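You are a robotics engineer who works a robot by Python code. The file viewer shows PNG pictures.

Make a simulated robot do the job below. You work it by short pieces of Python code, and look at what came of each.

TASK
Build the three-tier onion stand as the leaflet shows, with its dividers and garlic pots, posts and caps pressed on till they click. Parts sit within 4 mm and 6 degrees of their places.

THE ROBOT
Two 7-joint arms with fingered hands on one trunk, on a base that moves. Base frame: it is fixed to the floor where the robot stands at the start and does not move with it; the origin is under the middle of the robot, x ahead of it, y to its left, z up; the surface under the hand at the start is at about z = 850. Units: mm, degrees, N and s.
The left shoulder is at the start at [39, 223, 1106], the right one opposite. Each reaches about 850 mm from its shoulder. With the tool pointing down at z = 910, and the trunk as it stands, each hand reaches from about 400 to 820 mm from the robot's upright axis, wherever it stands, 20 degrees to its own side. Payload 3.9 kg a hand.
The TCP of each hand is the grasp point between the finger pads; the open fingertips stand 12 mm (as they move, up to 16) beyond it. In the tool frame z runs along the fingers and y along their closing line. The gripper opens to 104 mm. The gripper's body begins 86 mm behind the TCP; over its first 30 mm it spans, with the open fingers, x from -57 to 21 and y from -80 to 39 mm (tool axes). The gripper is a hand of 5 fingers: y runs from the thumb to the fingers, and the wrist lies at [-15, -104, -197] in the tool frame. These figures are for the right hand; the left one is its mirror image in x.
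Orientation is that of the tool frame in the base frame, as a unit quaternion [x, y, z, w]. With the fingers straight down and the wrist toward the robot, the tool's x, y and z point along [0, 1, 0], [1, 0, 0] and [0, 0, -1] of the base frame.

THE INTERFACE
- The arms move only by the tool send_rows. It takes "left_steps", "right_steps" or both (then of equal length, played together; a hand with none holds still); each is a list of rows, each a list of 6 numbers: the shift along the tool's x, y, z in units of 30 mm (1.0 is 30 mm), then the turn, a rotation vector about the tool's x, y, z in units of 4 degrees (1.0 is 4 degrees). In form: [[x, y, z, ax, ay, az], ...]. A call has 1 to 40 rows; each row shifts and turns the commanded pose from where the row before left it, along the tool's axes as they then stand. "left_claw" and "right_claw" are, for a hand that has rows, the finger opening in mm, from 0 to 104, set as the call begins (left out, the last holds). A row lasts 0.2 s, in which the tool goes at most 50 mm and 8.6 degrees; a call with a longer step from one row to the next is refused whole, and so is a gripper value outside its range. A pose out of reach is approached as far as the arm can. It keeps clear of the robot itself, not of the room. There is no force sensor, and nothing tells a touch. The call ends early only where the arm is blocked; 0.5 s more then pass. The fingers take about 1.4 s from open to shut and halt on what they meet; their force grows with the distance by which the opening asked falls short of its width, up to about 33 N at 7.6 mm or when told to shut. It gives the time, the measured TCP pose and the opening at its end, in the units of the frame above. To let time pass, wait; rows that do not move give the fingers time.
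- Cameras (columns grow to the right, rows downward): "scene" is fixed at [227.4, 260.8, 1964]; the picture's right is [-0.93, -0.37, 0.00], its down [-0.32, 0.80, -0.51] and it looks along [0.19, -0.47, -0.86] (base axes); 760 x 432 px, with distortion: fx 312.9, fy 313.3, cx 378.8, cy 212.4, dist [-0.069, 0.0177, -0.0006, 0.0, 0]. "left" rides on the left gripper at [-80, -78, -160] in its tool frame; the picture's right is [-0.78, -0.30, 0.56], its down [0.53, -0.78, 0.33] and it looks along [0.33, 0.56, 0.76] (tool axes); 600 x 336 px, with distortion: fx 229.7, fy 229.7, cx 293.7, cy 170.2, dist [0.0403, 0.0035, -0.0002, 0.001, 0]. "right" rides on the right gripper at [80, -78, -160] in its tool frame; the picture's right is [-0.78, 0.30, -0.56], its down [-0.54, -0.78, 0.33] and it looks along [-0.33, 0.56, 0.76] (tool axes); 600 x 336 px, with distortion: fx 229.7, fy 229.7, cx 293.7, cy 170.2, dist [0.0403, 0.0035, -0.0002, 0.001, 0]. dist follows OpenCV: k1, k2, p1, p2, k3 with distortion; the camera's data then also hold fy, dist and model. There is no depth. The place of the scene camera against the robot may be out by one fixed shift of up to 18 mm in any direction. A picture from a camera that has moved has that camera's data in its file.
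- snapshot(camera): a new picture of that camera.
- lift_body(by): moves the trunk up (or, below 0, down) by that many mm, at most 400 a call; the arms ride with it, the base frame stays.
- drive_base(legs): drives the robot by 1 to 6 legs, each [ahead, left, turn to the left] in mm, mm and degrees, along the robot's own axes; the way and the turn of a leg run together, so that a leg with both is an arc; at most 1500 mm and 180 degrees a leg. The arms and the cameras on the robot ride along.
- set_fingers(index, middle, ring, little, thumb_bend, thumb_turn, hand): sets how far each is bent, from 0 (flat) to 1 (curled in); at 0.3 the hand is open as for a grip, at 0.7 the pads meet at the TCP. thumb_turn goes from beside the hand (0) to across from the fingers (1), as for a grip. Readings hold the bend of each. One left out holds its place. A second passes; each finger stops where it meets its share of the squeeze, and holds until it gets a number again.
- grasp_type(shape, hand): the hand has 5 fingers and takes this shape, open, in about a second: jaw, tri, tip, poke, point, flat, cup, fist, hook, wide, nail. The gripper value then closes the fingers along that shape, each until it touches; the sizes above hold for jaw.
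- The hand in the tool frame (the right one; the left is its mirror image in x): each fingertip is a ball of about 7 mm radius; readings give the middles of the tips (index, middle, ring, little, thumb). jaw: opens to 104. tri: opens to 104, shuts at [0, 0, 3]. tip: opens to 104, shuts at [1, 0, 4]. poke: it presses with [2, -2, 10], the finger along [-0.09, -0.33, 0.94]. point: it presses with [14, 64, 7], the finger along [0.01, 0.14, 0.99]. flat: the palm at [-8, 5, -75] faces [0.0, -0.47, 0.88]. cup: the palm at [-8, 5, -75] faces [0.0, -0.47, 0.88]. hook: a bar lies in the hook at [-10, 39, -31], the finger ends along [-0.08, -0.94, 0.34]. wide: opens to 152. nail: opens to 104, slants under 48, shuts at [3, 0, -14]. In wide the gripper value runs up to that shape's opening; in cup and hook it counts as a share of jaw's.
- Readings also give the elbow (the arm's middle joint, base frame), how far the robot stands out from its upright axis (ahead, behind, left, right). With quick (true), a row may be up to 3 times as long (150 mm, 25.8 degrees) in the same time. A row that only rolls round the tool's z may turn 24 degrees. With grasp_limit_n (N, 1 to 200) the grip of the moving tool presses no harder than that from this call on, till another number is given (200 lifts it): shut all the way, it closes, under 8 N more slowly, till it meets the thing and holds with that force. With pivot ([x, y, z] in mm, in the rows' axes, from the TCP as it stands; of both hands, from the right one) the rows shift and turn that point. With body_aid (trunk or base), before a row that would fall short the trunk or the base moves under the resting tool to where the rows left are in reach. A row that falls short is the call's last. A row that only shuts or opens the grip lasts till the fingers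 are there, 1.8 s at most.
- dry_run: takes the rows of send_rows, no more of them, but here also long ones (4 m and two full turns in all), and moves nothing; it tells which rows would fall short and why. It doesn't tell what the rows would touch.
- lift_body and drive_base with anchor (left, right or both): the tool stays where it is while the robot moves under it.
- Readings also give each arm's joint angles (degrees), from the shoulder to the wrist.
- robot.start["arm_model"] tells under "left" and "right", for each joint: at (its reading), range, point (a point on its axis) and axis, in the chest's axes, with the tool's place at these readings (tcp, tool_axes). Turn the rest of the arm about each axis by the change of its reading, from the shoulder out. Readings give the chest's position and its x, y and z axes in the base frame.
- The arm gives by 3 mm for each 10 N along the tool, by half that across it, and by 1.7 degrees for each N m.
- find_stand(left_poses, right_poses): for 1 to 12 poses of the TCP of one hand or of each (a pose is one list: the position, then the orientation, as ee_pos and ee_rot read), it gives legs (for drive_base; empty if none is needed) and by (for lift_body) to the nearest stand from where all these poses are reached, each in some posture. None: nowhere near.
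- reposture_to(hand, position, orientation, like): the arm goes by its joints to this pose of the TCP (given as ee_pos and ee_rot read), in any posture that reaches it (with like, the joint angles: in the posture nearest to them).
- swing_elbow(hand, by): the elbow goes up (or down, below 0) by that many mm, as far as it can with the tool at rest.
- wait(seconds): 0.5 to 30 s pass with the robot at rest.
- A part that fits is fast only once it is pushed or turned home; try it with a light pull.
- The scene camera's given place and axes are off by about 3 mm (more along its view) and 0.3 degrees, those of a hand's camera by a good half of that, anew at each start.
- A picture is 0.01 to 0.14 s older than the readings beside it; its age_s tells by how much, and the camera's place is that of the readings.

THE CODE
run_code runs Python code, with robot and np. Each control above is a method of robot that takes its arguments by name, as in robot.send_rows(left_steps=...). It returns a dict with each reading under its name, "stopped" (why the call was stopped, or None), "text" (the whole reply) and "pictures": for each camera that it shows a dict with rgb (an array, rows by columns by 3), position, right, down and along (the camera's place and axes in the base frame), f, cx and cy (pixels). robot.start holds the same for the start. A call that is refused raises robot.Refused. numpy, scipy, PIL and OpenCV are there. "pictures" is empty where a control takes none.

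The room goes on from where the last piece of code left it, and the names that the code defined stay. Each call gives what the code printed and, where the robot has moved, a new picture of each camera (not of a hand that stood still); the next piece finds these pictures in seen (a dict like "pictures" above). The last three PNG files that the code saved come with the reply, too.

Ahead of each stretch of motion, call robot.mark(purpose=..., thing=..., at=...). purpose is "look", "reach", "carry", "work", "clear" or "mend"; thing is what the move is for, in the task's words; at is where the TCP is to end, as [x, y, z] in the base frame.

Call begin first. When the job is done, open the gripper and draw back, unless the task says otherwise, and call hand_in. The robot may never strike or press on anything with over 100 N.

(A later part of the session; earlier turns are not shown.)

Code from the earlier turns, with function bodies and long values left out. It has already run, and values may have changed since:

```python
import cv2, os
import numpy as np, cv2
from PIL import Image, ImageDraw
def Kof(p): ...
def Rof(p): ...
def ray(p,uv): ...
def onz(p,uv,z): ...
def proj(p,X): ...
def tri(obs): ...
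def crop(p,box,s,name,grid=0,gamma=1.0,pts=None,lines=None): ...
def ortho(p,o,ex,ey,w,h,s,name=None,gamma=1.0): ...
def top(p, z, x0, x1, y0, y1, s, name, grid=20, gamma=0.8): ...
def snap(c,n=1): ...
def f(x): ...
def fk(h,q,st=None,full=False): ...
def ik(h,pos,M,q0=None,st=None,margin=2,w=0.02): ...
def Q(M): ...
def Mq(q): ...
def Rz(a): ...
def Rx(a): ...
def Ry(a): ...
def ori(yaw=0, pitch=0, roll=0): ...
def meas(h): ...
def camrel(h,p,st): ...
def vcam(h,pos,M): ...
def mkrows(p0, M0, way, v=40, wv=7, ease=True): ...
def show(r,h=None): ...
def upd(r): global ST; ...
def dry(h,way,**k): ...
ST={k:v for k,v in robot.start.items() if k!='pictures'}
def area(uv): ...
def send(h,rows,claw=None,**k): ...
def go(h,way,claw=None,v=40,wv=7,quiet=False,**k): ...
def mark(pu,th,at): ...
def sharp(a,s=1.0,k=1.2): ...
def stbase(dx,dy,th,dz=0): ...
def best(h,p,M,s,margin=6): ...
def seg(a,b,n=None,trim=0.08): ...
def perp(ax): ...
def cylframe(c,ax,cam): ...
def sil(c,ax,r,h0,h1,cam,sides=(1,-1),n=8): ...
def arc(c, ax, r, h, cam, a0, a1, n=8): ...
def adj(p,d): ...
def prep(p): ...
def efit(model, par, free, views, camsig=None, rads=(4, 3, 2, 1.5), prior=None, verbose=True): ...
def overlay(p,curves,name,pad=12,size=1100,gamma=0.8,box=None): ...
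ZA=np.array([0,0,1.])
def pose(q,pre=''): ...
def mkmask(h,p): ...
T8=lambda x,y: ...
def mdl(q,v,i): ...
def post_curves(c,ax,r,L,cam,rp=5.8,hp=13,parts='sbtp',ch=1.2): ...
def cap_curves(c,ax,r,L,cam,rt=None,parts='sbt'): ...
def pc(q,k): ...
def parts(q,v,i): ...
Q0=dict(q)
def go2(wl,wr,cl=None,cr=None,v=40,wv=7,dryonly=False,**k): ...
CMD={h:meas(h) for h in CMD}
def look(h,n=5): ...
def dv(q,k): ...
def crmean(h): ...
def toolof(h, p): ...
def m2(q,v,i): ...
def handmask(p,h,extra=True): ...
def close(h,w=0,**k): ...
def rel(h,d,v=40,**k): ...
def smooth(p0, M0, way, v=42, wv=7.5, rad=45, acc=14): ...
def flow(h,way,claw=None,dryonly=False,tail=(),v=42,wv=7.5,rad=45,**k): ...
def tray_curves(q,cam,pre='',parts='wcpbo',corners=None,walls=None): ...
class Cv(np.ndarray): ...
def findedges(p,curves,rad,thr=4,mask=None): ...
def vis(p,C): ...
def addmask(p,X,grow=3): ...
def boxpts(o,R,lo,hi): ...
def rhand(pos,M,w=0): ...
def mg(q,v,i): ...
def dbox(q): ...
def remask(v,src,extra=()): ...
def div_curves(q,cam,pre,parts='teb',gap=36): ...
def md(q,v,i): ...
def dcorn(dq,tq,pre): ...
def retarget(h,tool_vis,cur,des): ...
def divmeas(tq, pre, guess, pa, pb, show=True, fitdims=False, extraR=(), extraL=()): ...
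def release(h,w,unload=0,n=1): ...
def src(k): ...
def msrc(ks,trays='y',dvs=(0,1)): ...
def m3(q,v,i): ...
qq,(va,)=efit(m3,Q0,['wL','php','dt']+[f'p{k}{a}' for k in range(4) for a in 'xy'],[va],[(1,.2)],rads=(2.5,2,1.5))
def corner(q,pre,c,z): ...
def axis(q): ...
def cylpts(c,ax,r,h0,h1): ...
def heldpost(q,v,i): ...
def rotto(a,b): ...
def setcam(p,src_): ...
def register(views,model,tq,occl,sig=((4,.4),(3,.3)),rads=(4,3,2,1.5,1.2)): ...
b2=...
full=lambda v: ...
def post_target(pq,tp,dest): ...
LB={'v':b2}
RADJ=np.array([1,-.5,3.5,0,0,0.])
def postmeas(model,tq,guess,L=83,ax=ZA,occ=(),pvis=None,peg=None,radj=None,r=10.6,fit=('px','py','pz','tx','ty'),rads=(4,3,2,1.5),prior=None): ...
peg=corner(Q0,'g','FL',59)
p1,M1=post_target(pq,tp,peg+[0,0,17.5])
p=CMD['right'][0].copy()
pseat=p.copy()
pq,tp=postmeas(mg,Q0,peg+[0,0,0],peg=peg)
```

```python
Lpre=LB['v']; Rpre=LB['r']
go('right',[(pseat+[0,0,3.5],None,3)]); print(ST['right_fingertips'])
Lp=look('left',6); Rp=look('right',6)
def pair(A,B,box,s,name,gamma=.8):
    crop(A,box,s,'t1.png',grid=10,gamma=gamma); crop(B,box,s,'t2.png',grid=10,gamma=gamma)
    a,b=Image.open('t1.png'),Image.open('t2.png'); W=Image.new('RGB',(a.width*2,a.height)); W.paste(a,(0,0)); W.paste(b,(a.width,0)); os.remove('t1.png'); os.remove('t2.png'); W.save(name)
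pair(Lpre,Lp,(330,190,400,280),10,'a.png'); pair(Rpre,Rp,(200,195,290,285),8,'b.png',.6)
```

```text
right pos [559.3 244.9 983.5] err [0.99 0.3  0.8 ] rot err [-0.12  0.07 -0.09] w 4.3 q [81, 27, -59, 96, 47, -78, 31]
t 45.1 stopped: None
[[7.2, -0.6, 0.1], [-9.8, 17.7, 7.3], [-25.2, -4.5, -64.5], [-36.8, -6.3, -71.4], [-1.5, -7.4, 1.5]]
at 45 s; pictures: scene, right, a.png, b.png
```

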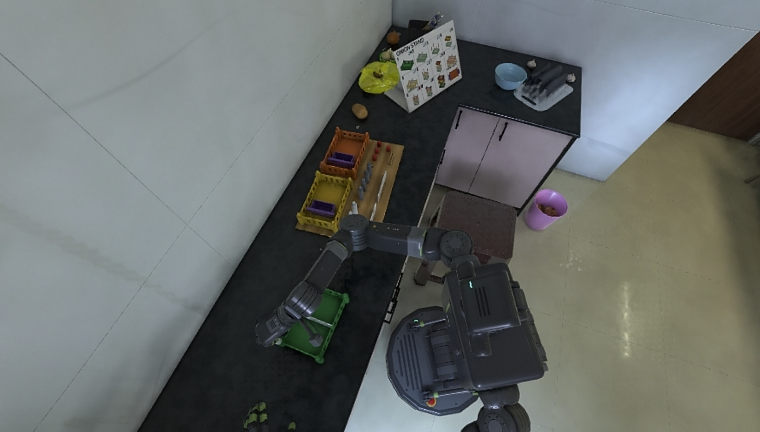

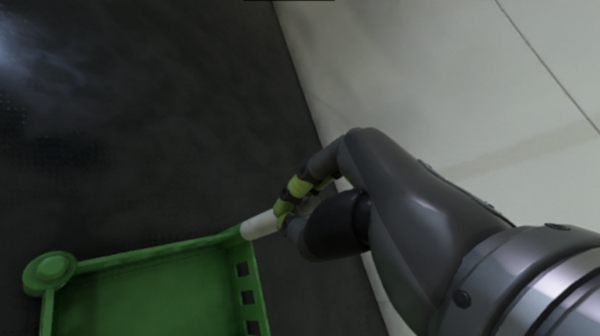

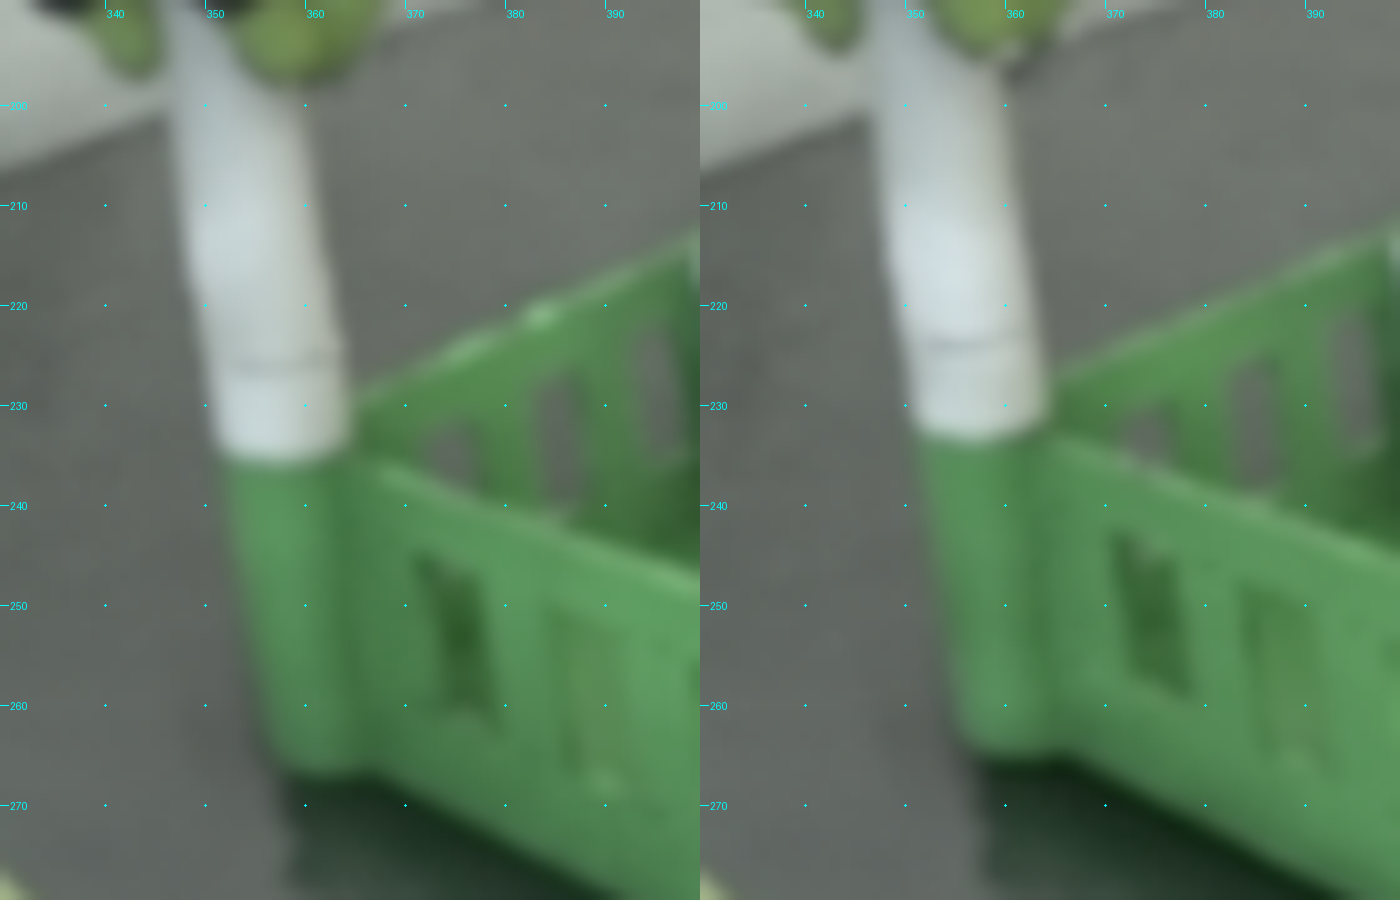

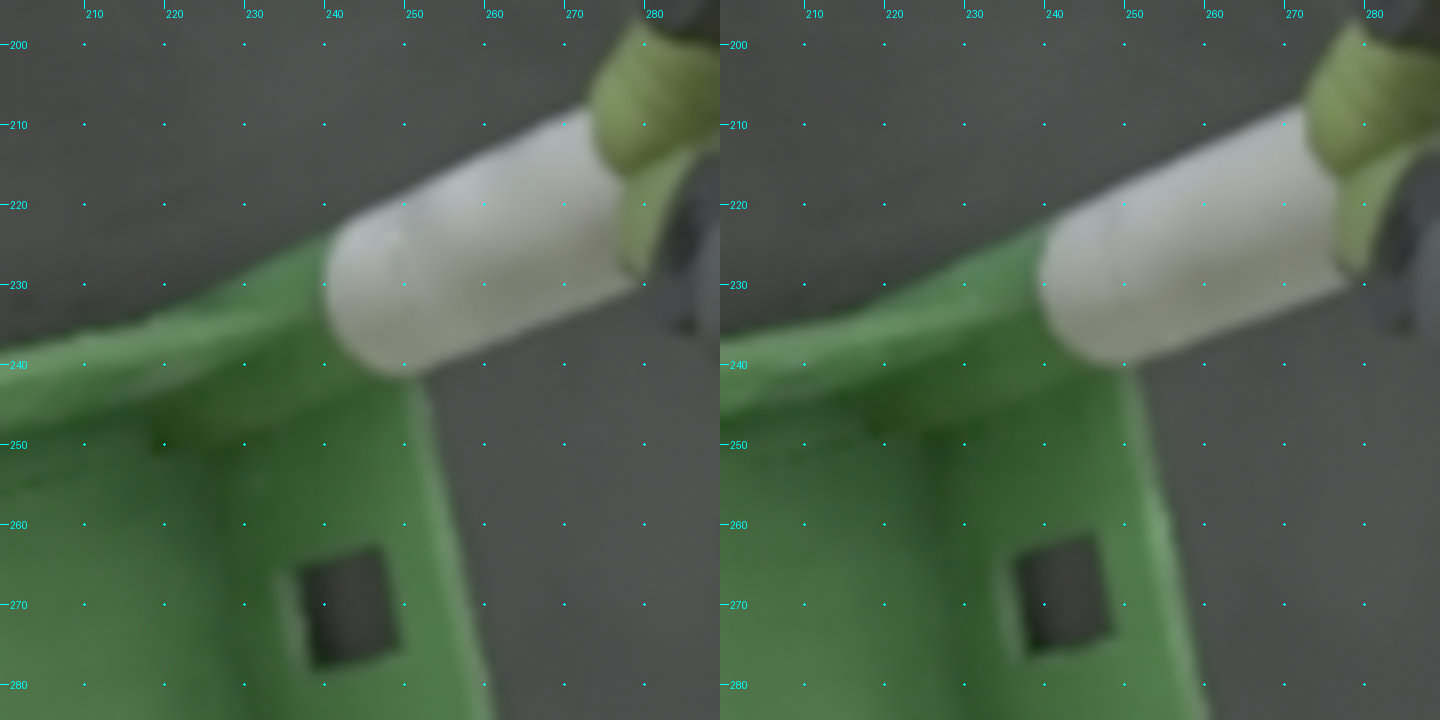

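```python
mark('clear','white post',pseat+[0,0,60])
go('right',[(pseat+[0,0,-0.8],None,3)],quiet=True)
p,M=CMD['right']
go('right',[(p+M@[2.2,2,0],None,1.0),(p+M@[2.2,2,0],None)],claw=42); print(ST['right_fingertips'])
def to_post(k,up,lift=60,yaw=7.4,claw=36,via=(520,-110,1050),viayaw=35):
    p,M=CMD['right']; L=Q0['wL'] if k<4 else Q0['gL']
    hov=src(k)+[0.5,0.3,L+14+22]+[0,0,-3]
    way=[(p+[0,0,lift],None),(np.array(via,float),ori(viayaw)),(hov+[0,0,40],ori(yaw)),(hov,ori(yaw))]
    n,t=flow('right',way,dryonly=True)
    if not t.startswith('every'): print(t); return
    mark('reach','white post' if k<4 else 'grey post',hov)
    flow('right',way,claw=claw,rad=35)
def srcfix(ks,trays='y',dvs=(0,1)):
    Ra=handmask(look('right',5),'right'); m=msrc(ks,trays,dvs)
    _,(va,)=efit(m,Q0,[],[adj(Ra,np.array([0,0,3.2,0,0,0]))],[(3,.3)])
    tp=toolof('right',va)[0]; print('vis',tp,'vis-cmd',tp-CMD['right'][0]); return tp,va
for k in range(4):
    for a_ in 'xy': Q0[f'p{k}{a_}']=qq[f'p{k}{a_}']
Q0.update(php=15,dt=3.1)
to_post(2,0)
tp,va=srcfix([0,1,2,4,5,6,7]); print(src(2),ST['right_fingertips'])
La=handmask(look('left',6),'left'); b=setcam(La,LB['v']); overlay(b,vis(b,mg(Q0,b,0))+post_curves(peg,ZA,10.6,83,b['position'],hp=15),'b.png')
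```

```text
right pos [557.7 248.1 980. ] err [0.06 0.61 1.49] rot err [ 0.    0.03 -0.12] w 42.0 q [81, 27, -59, 95, 46, -78, 32]
t 47.9 stopped: None
[[9.0, 28.3, 3.4], [-9.5, 27.9, 4.0], [-25.1, -7.4, -54.9], [-37.5, -7.6, -62.4], [0.1, -29.2, 3.3]]
right pos [ 544.3 -289.2  979.7] err [-0.54  0.49  0.46] rot err [-0.09  0.08 -0.27] w 36.6 q [70, 117, -59, 123, 82, -60, 38]
t 52.4 stopped: None

  med res [(0.18, 417)] cam [[0.41, 0.94, -0.27, -0.16, 0.13, -0.16]]
vis [ 544.69 -288.94  982.04] vis-cmd [-0.15  0.75  2.8 ]
[ 544.34 -289.99  863.11] [[8.9, 24.9, 4.0], [-9.1, 25.8, 4.2], [-25.2, -6.5, -55.6], [-35.8, -8.8, -61.6], [-0.2, -24.7, 2.1]]
at 52 s; pictures: scene, right, b.png
```

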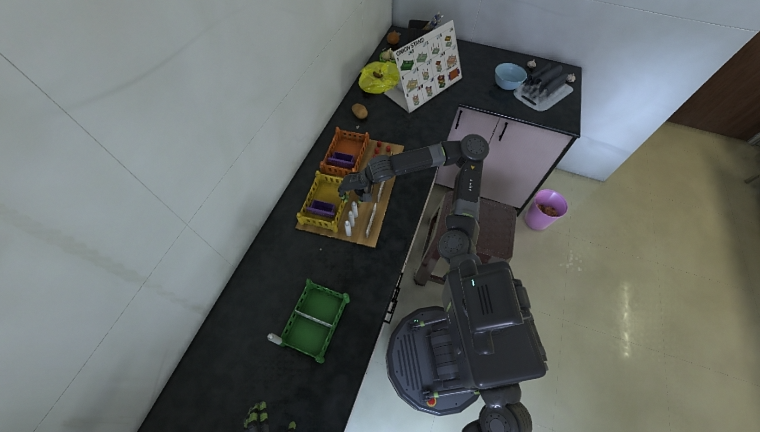

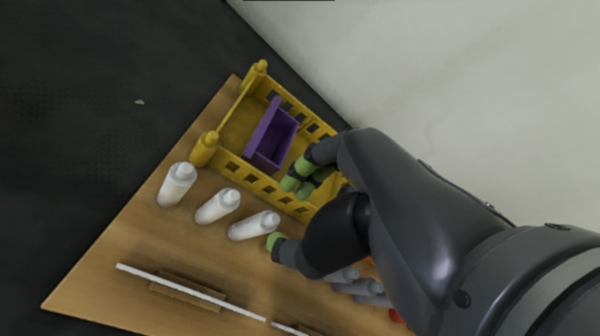

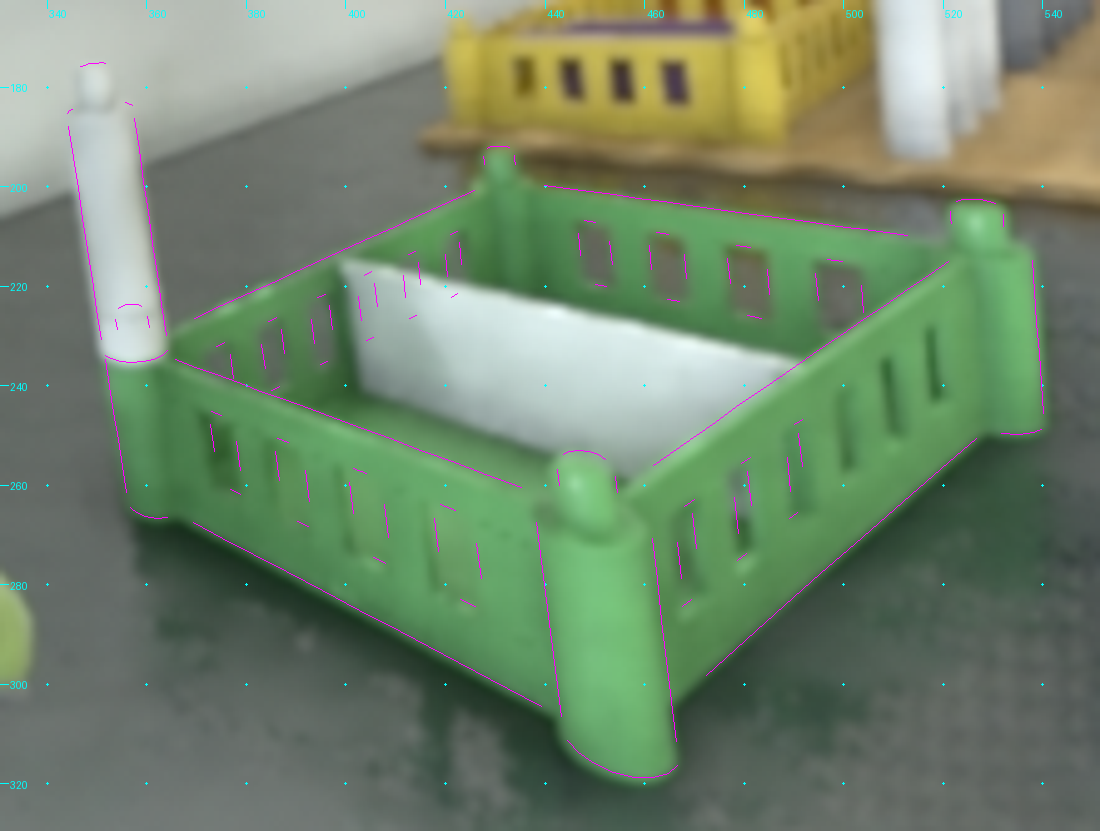

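```python
def grip_post(k,tp,w=10,drop=11,dx=0):
    L=Q0['wL'] if k<4 else Q0['gL']
    g=src(k)+[0,0,L-drop+1]+CMD['right'][1]@[dx,0,0]-(tp-CMD['right'][0])
    mark('reach','white post' if k<4 else 'grey post',g)
    go('right',[(g+[0,0,8],None,16),(g,None)],quiet=True)
    close('right',w)
grip_post(2,tp)
Rb=handmask(look('right',4),'right')
crop(Rb,(210,150,340,270),7,'a.png',grid=20,gamma=0.8,lines=post_curves(src(2)+[0,0,-3],ZA,10.6,84,Rb['position']))
```

```text
right pos [ 544.4 -288.9  934.9] err [-0.1   1.84  1.46] rot err [-0.09  0.08 -0.27] w 13.5 q [68, 117, -67, 124, 75, -52, 42]
t 55.0 stopped: None
[[8.7, 11.7, 4.9], [-9.7, 14.4, 3.3], [-25.0, -7.2, -60.8], [-35.4, -8.2, -67.3], [-0.3, -13.6, 1.6]]
at 55 s; pictures: scene, right, a.png
```

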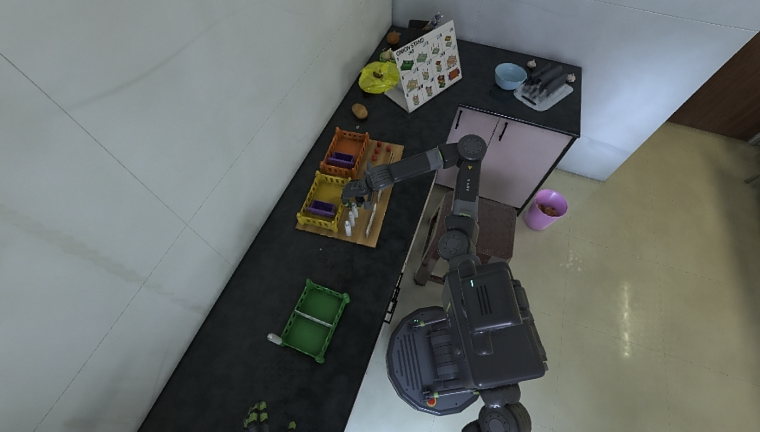

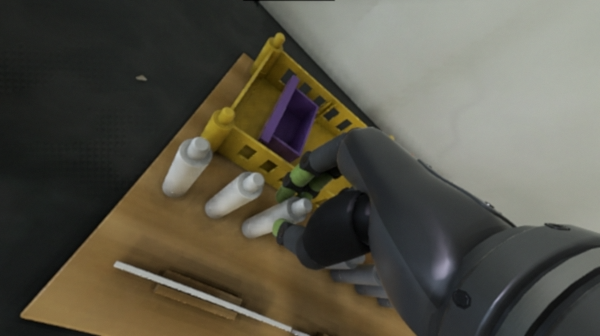

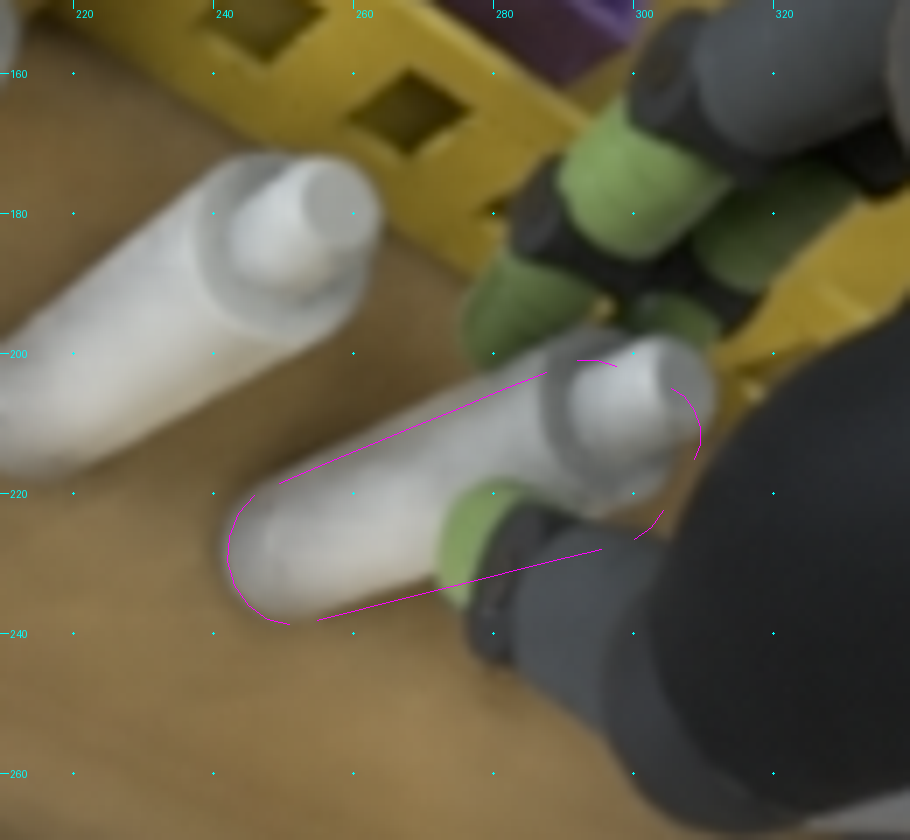

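```python
def carry_post(pegp,L,yaw,lift,via=None,gap=24,name='white post'):
    p=CMD['right'][0]; tgt=pegp+[0,0,gap+L-10]-VOFF
    way=[(p+[0,0,lift],None)]+([(np.array(v,float),ori(y)) for v,y in via] if via else [])+[(tgt+[0,0,28],ori(yaw)),(tgt,ori(yaw))]
    n,t=flow('right',way,dryonly=True)
    if not t.startswith('every'): print(t); return False
    mark('carry',name,tgt); flow('right',way,rad=35); print(ST['right_fingertips']); return True
VOFF=np.array([1,-1,3.7])
def stand1(cs):
    def m(q,v,i):
        C=tray_curves(q,v['position'],'g','wcpbof')
        for c in cs: C+=post_curves(corner(q,'g',c,58.7),ZA,10.6,83,v['position'],hp=15,rp=5.6,parts='sbp')
        return C
    return m
peg=corner(Q0,'g','FR',59)
carry_post(peg,83,55,115)
pq,tp=postmeas(stand1(['FL']),Q0,peg+[0,0,24],peg=peg,rads=(6,4,3,2,1.5))
```

```text
right pos [ 574.3   37.3 1005.3] err [1.09 1.39 1.5 ] rot err [ 0.29  0.15 -0.28] w 14.7 q [75, 55, -42, 107, 74, -87, 18]
t 58.8 stopped: None
[[9.0, 11.3, 3.3], [-8.2, 13.1, 3.1], [-25.1, -4.3, -65.6], [-37.5, -6.2, -70.7], [-0.3, -13.6, 1.6]]

  med res [(0.17, 222), (0.2, 274)] cam [[-1.3, -0.42, -0.61, -0.08, -0.01, 0.09], [-0.96, -1.43, 0.29, 0.05, 0.02, 0.24]]
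px=572.95(0.23) py=35.07(0.15) pz=934.94(0.32) tx=2.36(0.64) ty=1.56(0.35)
  med res [(0.07, 39), (0.19, 46)] cam []
vis [ 573.87   36.26 1008.72] vis-cmd [0.66 0.35 4.92] in tool [-0.17 -1.57 73.78] [-0.85  2.69]
REL peg base [-1.26  0.15 24.44]
at 59 s; pictures: scene, right, m.png
```

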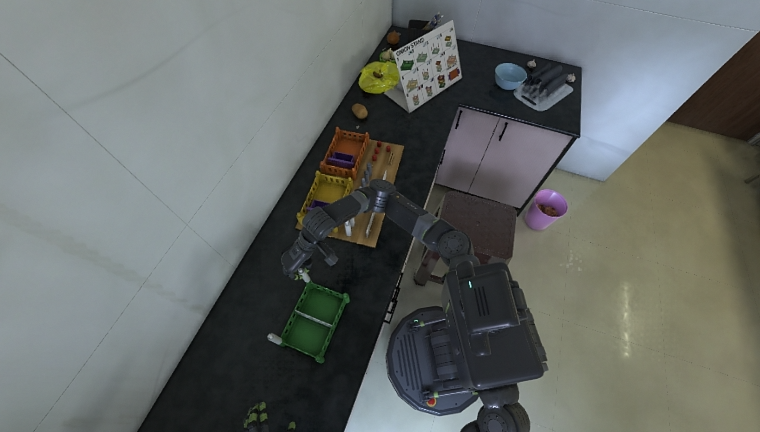

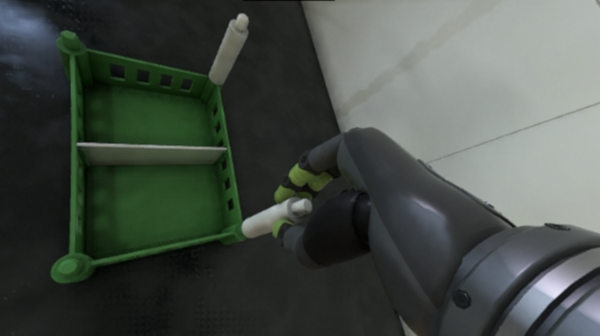

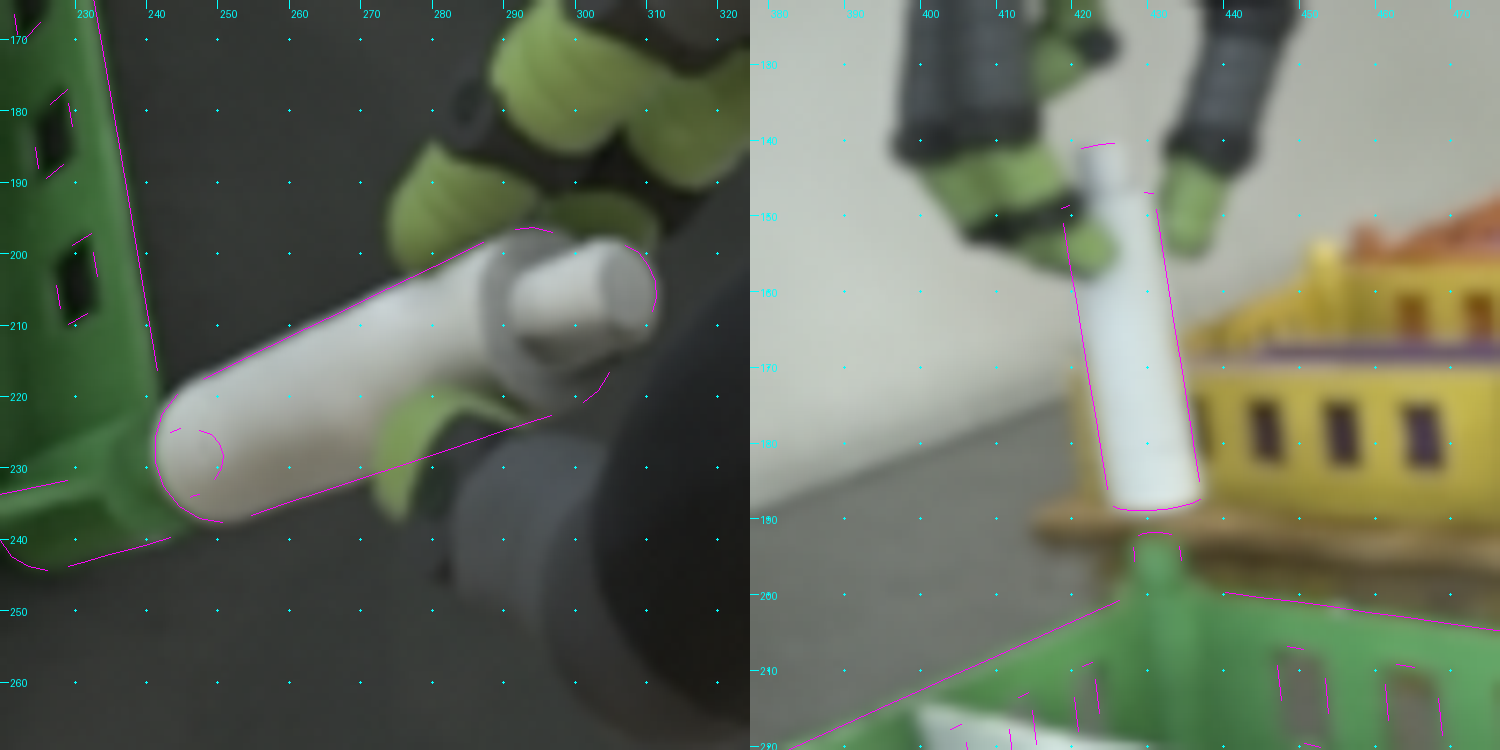

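```python
def insert_post(pq,tp,peg,name='white post',to=0.3):
    p1,M1=post_target(pq,tp,peg+[0,0,17.5])
    mark('work',name,p1-[0,0,17.5])
    go('right',[(p1,M1,4),(p1-[0,0,17.5-to],M1,3.5)],wv=1.5); print(ST['right_fingertips'])
insert_post(pq,tp,peg)
pq,tp=postmeas(stand1(['FL']),Q0,peg+[0,0,1],peg=peg)
```

```text
right pos [571.1  34.8 980. ] err [-0.32  1.05  0.36] rot err [0.14 0.14 0.2 ] w 14.7 q [70, 58, -42, 111, 71, -81, 18]
t 60.5 stopped: None
[[9.0, 11.3, 3.3], [-8.2, 13.1, 3.1], [-25.1, -4.3, -65.6], [-37.5, -6.2, -70.7], [-0.3, -13.6, 1.6]]

  med res [(0.18, 213), (0.18, 276)] cam [[-1.24, -0.27, 1.32, -0.15, 0.07, 0.06], [-0.2, -0.14, 0.46, 0.04, 0.03, 0.04]]
px=574.04(0.23) py=34.78(0.15) pz=911.46(0.30) tx=-0.44(0.47) ty=-0.24(0.32)
  med res [(0.09, 39), (0.05, 46)] cam []
vis [571.68  33.67 985.06] vis-cmd [ 0.26 -0.07  5.42] in tool [-0.14 -1.05 73.64] [-0.69  2.11]
REL peg base [-0.17 -0.13  0.96]
at 61 s; pictures: scene, right, m.png
```

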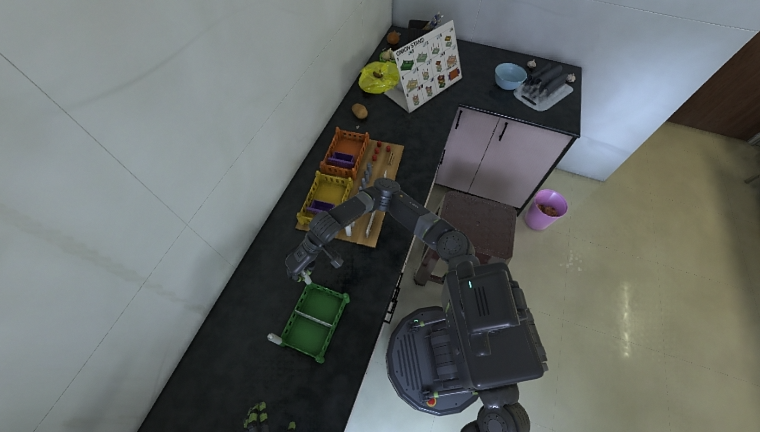

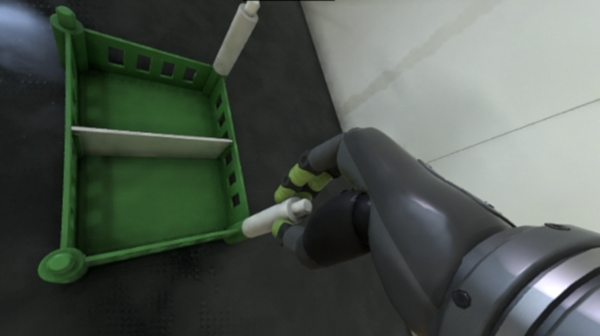

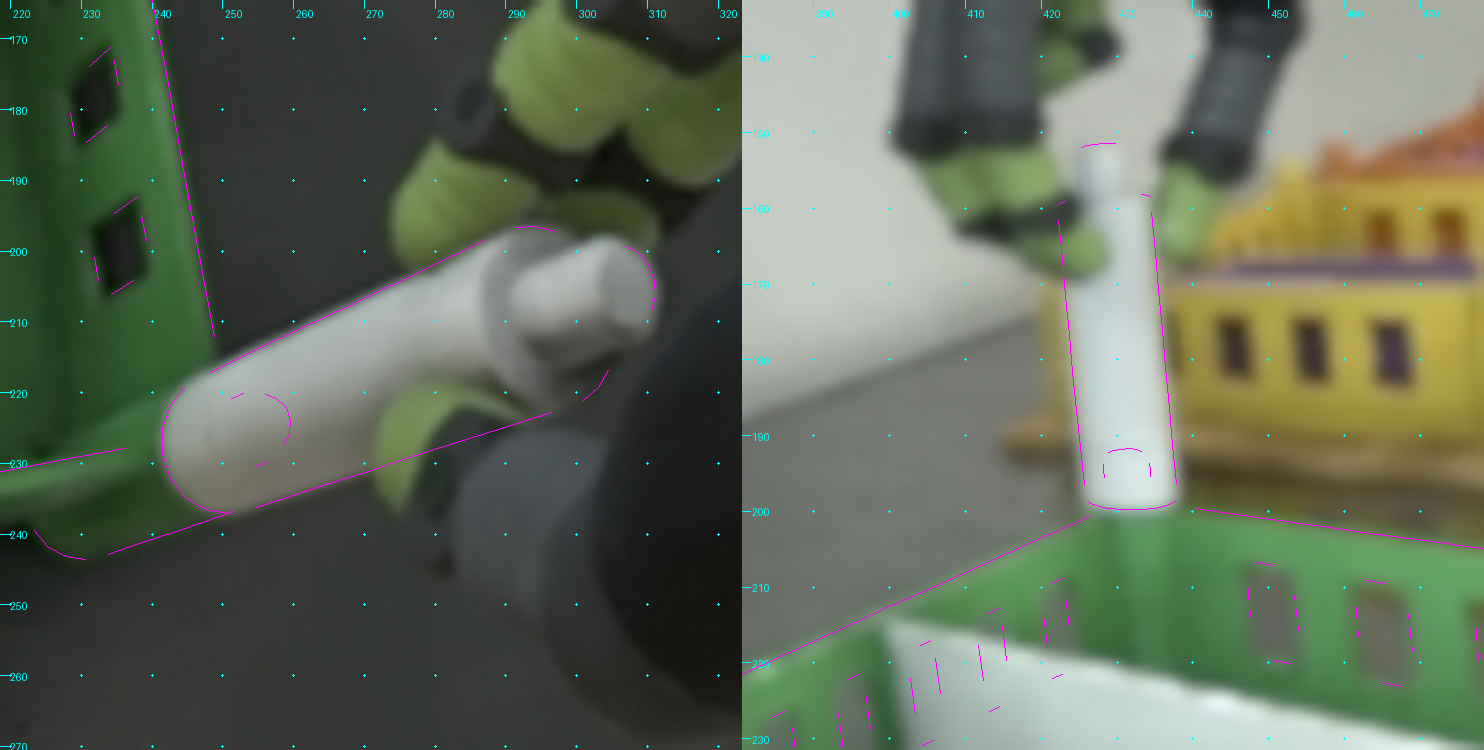

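```python
def press_pull(model,tq,peg,L=83,press=7.5,pull=3.5,claw=None,occ=(),**k):
    global pseat
    pseat=CMD['right'][0].copy()
    go('right',[(pseat+[0,0,-press],None,2.2)],claw=claw); print(ST['right_fingertips'])
    pq,tp=postmeas(model,tq,peg,L=L,peg=peg,occ=occ,**k); Lpre=LB['v']; Rpre=LB['r']
    go('right',[(pseat+[0,0,pull],None,3.5)])
    Lp=look('left',6); Rp=look('right',6)
    u=proj(Lpre,peg)[0].astype(int); w=proj(Rpre,peg)[0].astype(int)
    pair(Lpre,Lp,(u[0]-30,u[1]-30,u[0]+30,u[1]+35),9,'a.png'); pair(Rpre,Rp,(w[0]-45,w[1]-40,w[0]+35,w[1]+40),7,'b.png',.6)
    return pq,tp,Rp,Lp
pq,tp,Rp,Lp=press_pull(stand1(['FL']),Q0,peg)
```

```text
right pos [571.2  35.7 978.5] err [-0.22  1.95  6.36] rot err [ 0.15 -0.22 -0.06] w 15.8 q [69, 58, -42, 111, 71, -80, 18]
t 61.8 stopped: None
[[9.0, 11.3, 3.3], [-8.2, 13.1, 3.1], [-25.1, -4.3, -65.6], [-37.5, -6.2, -70.7], [-0.3, -13.6, 1.6]]

  med res [(0.18, 218), (0.21, 273)] cam [[-0.58, -0.57, 0.67, -0.16, 0.01, 0.02], [-0.42, 0.38, -0.61, -0.06, 0.02, 0.04]]
px=574.37(0.23) py=35.17(0.15) pz=910.12(0.31) tx=-0.44(0.48) ty=0.04(0.33)
  med res [(0.11, 39), (0.09, 46)] cam []
vis [572.13  34.59 983.24] vis-cmd [ 0.71  0.84 11.1 ] in tool [ 0.13 -1.69 73.14] [-0.9   2.48]
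REL peg base [ 0.16  0.26 -0.38]
right pos [570.9  32.7 983.7] err [-0.52 -1.05  0.56] rot err [-0.19  0.24  0.2 ] w 14.9 q [70, 58, -42, 111, 71, -82, 18]
t 63.1 stopped: None
at 63 s; pictures: scene, m.png, a.png, b.png
```

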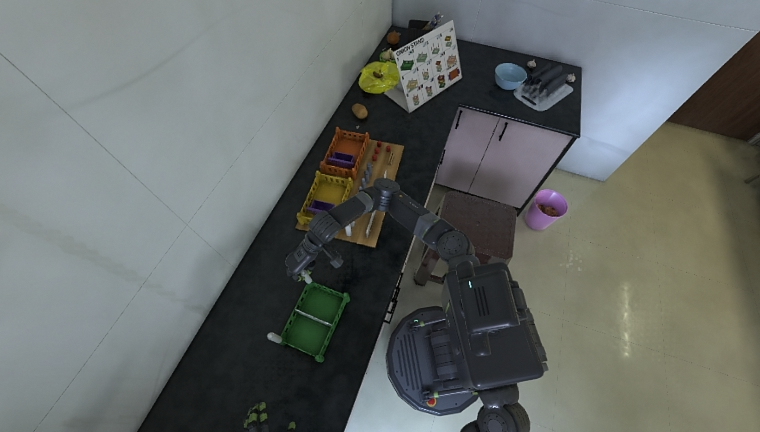

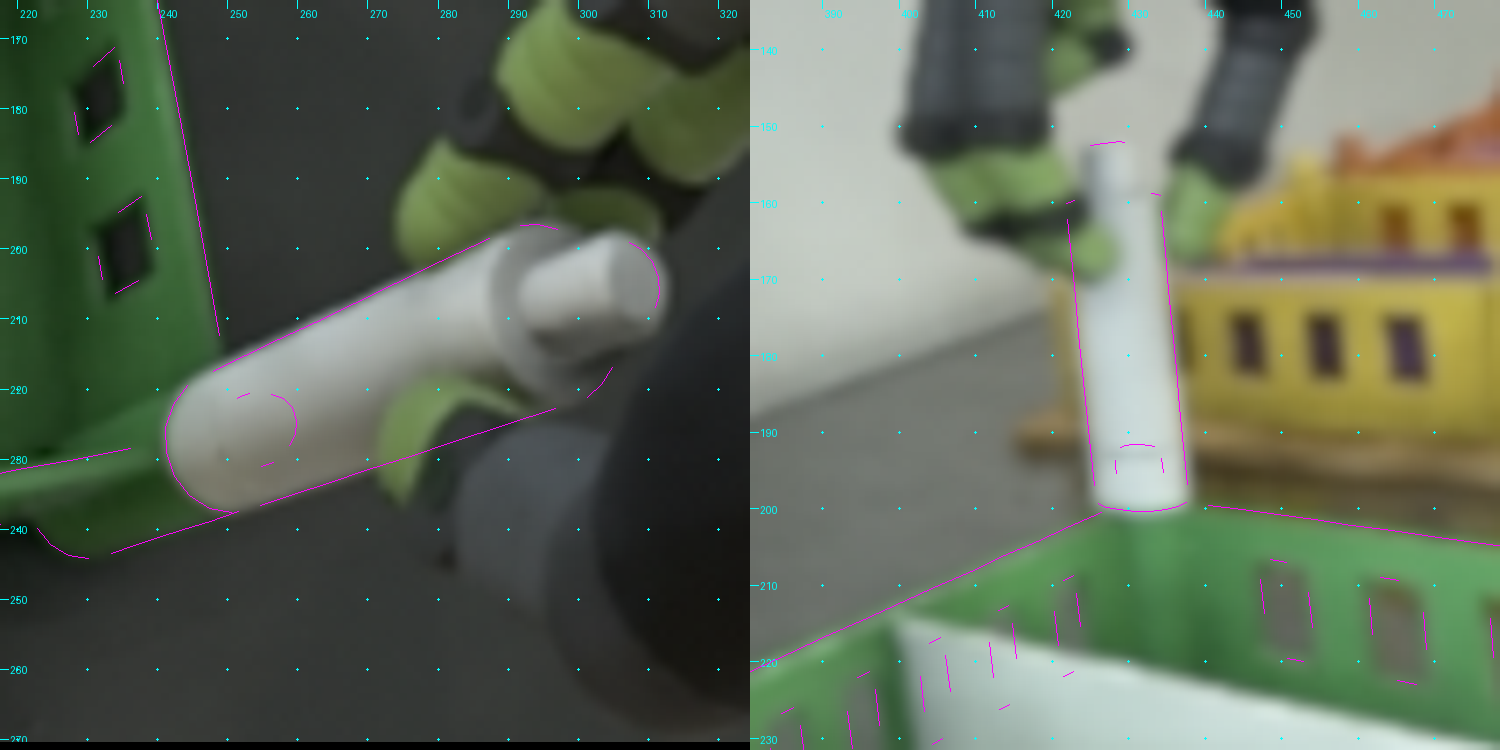

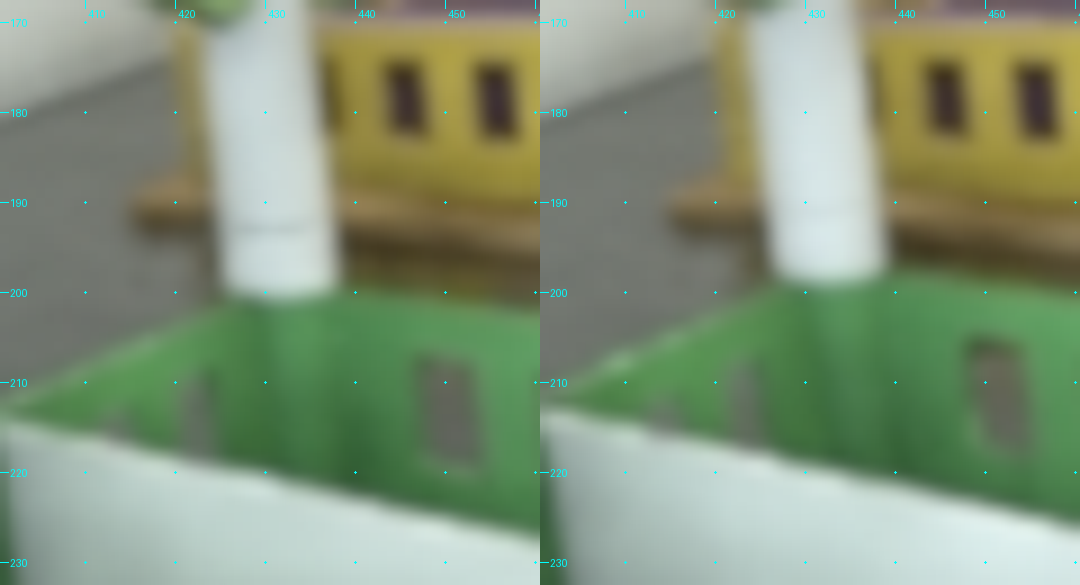

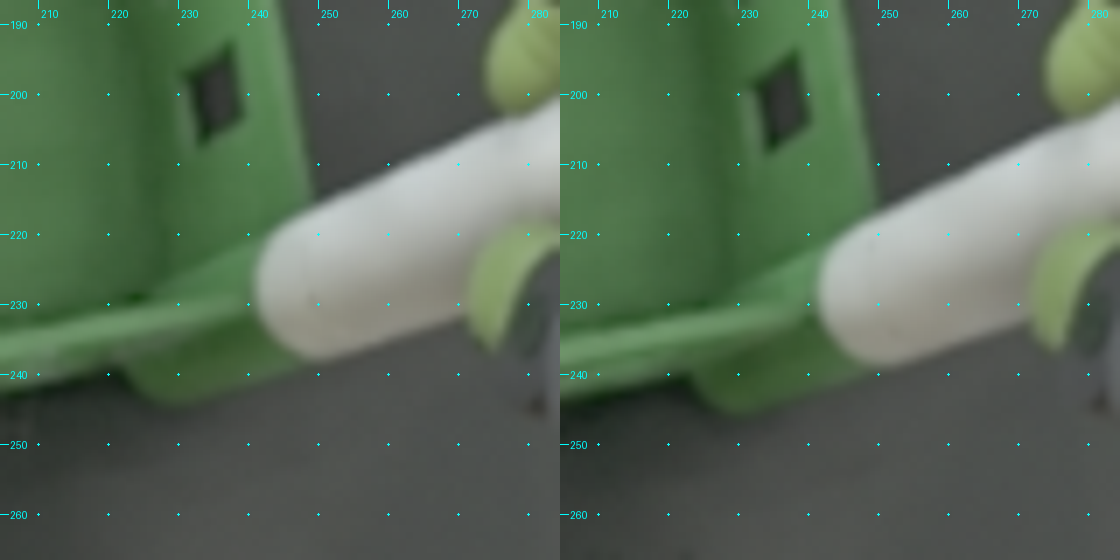

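```python
def let_go(name='white post',w=36,back=-0.8):
    mark('clear',name,pseat+[0,0,60])
    go('right',[(pseat+[0,0,back],None,4)],quiet=True)
    r=send('right',[[0.]*6],w); print('open',ST['right_grip_width'])
let_go()
to_post(1,0,via=(550,-110,1040))
tp,va=srcfix([0,1,4,5,6,7]); print(src(1))
def grip_post(k,tp,w=10,drop=11,dx=0,dy=-1):
    L=Q0['wL'] if k<4 else Q0['gL']
    g=src(k)+[0,0,L-drop+1]+CMD['right'][1]@[dx,dy,0]-(tp-CMD['right'][0])
    mark('reach','white post' if k<4 else 'grey post',g)
    go('right',[(g+[0,0,8],None,16),(g,None)],quiet=True)
    close('right',w)
assert np.linalg.norm(tp-CMD['right'][0]-[0,0,3])<3
grip_post(1,tp)
La=handmask(look('left',6),'left'); b=setcam(La,LB['v'])
Qn,_=efit(stand1(['FL','FR']),Q0,['gx','gy','gyaw'],[b],rads=(3,2,1.5))
overlay(b,vis(b,stand1(['FL','FR'])(Qn,b,0)),'b.png')
```

```text
open 34.4
right pos [ 539.9 -244.6  980.3] err [0.43 2.39 1.06] rot err [ 0.14  0.33 -0.02] w 34.4 q [64, 113, -51, 127, 79, -63, 47]
t 70.0 stopped: None

  med res [(0.2, 341)] cam [[0.1, -0.15, -2.03, -0.22, -0.01, -0.23]]
vis [ 540.2  -245.4   982.65] vis-cmd [0.74 1.58 3.41]
[ 538.97 -247.29  863.11]
right pos [ 536.6 -247.3  934.4] err [-0.64  1.7   1.57] rot err [ 0.14  0.33 -0.02] w 14.7 q [62, 114, -60, 129, 71, -55, 52]
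t 72.4 stopped: None
[[7.7, 13.7, 3.9], [-10.2, 14.1, 2.8], [-25.1, -7.6, -59.2], [-36.1, -8.3, -65.3], [-0.2, -13.3, 2.0]]
gx=501.40(0.08) gy=138.50(0.13) gyaw=0.80(0.04)
  med res [(0.22, 333)] cam []
at 72 s; pictures: scene, right, b.png
```

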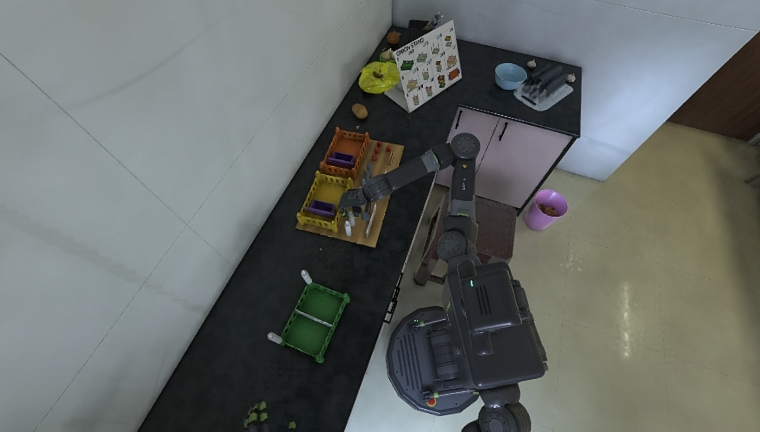

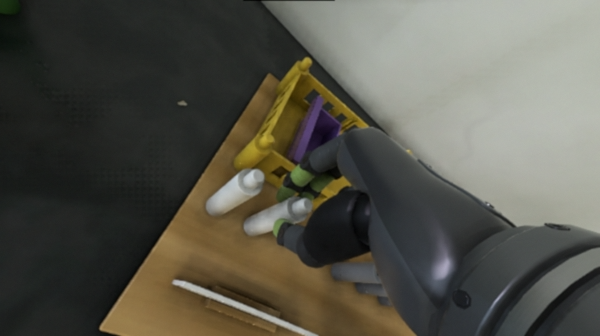

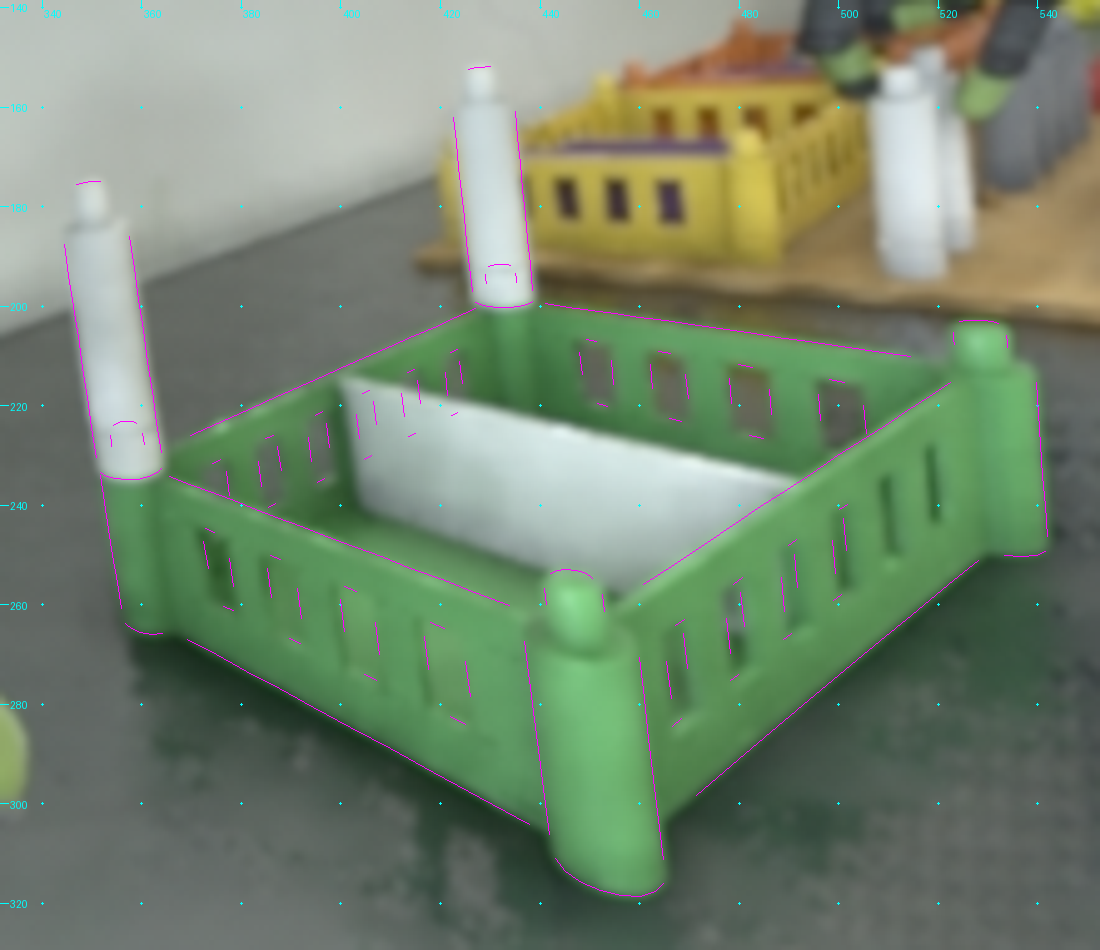

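```python
Q0.update({k:Qn[k] for k in('gx','gy','gyaw')})
VOFF=np.array([0.5,0.5,4.3])
peg=corner(Q0,'g','NL',59)
carry_post(peg,83,55,120,via=[((460,0,1045),40)])
pq,tp=postmeas(stand1(['FL','FR']),Q0,peg+[0,0,24],peg=peg,rads=(6,4,3,2,1.5))
```

```text
right pos [ 428.9  242.8 1004.8] err [-0.53  0.8   1.6 ] rot err [ 0.11 -0.03 -0.02] w 13.5 q [87, 22, -62, 107, 59, -94, 49]
t 77.2 stopped: None
[[8.9, 13.3, 4.2], [-8.8, 14.4, 4.7], [-25.4, -4.9, -65.0], [-36.8, -6.1, -69.4], [-0.2, -13.3, 2.0]]

  med res [(0.15, 73), (0.24, 268)] cam [[-0.84, -2.42, 2.32, 0.01, 0.26, 0.35], [-0.51, 1.67, -0.95, -0.09, -0.06, 0.0]]
px=429.57(0.19) py=241.92(0.15) pz=935.34(0.21) tx=1.73(0.35) ty=1.24(0.31)
  med res [(0.07, 38), (0.19, 46)] cam []
vis [ 428.85  241.89 1009.35] vis-cmd [-0.58 -0.12  6.15] in tool [-0.78  0.5  74.01] [-0.56  1.95]
REL peg base [-0.36 -0.58 24.84]
at 77 s; pictures: scene, right, m.png
```

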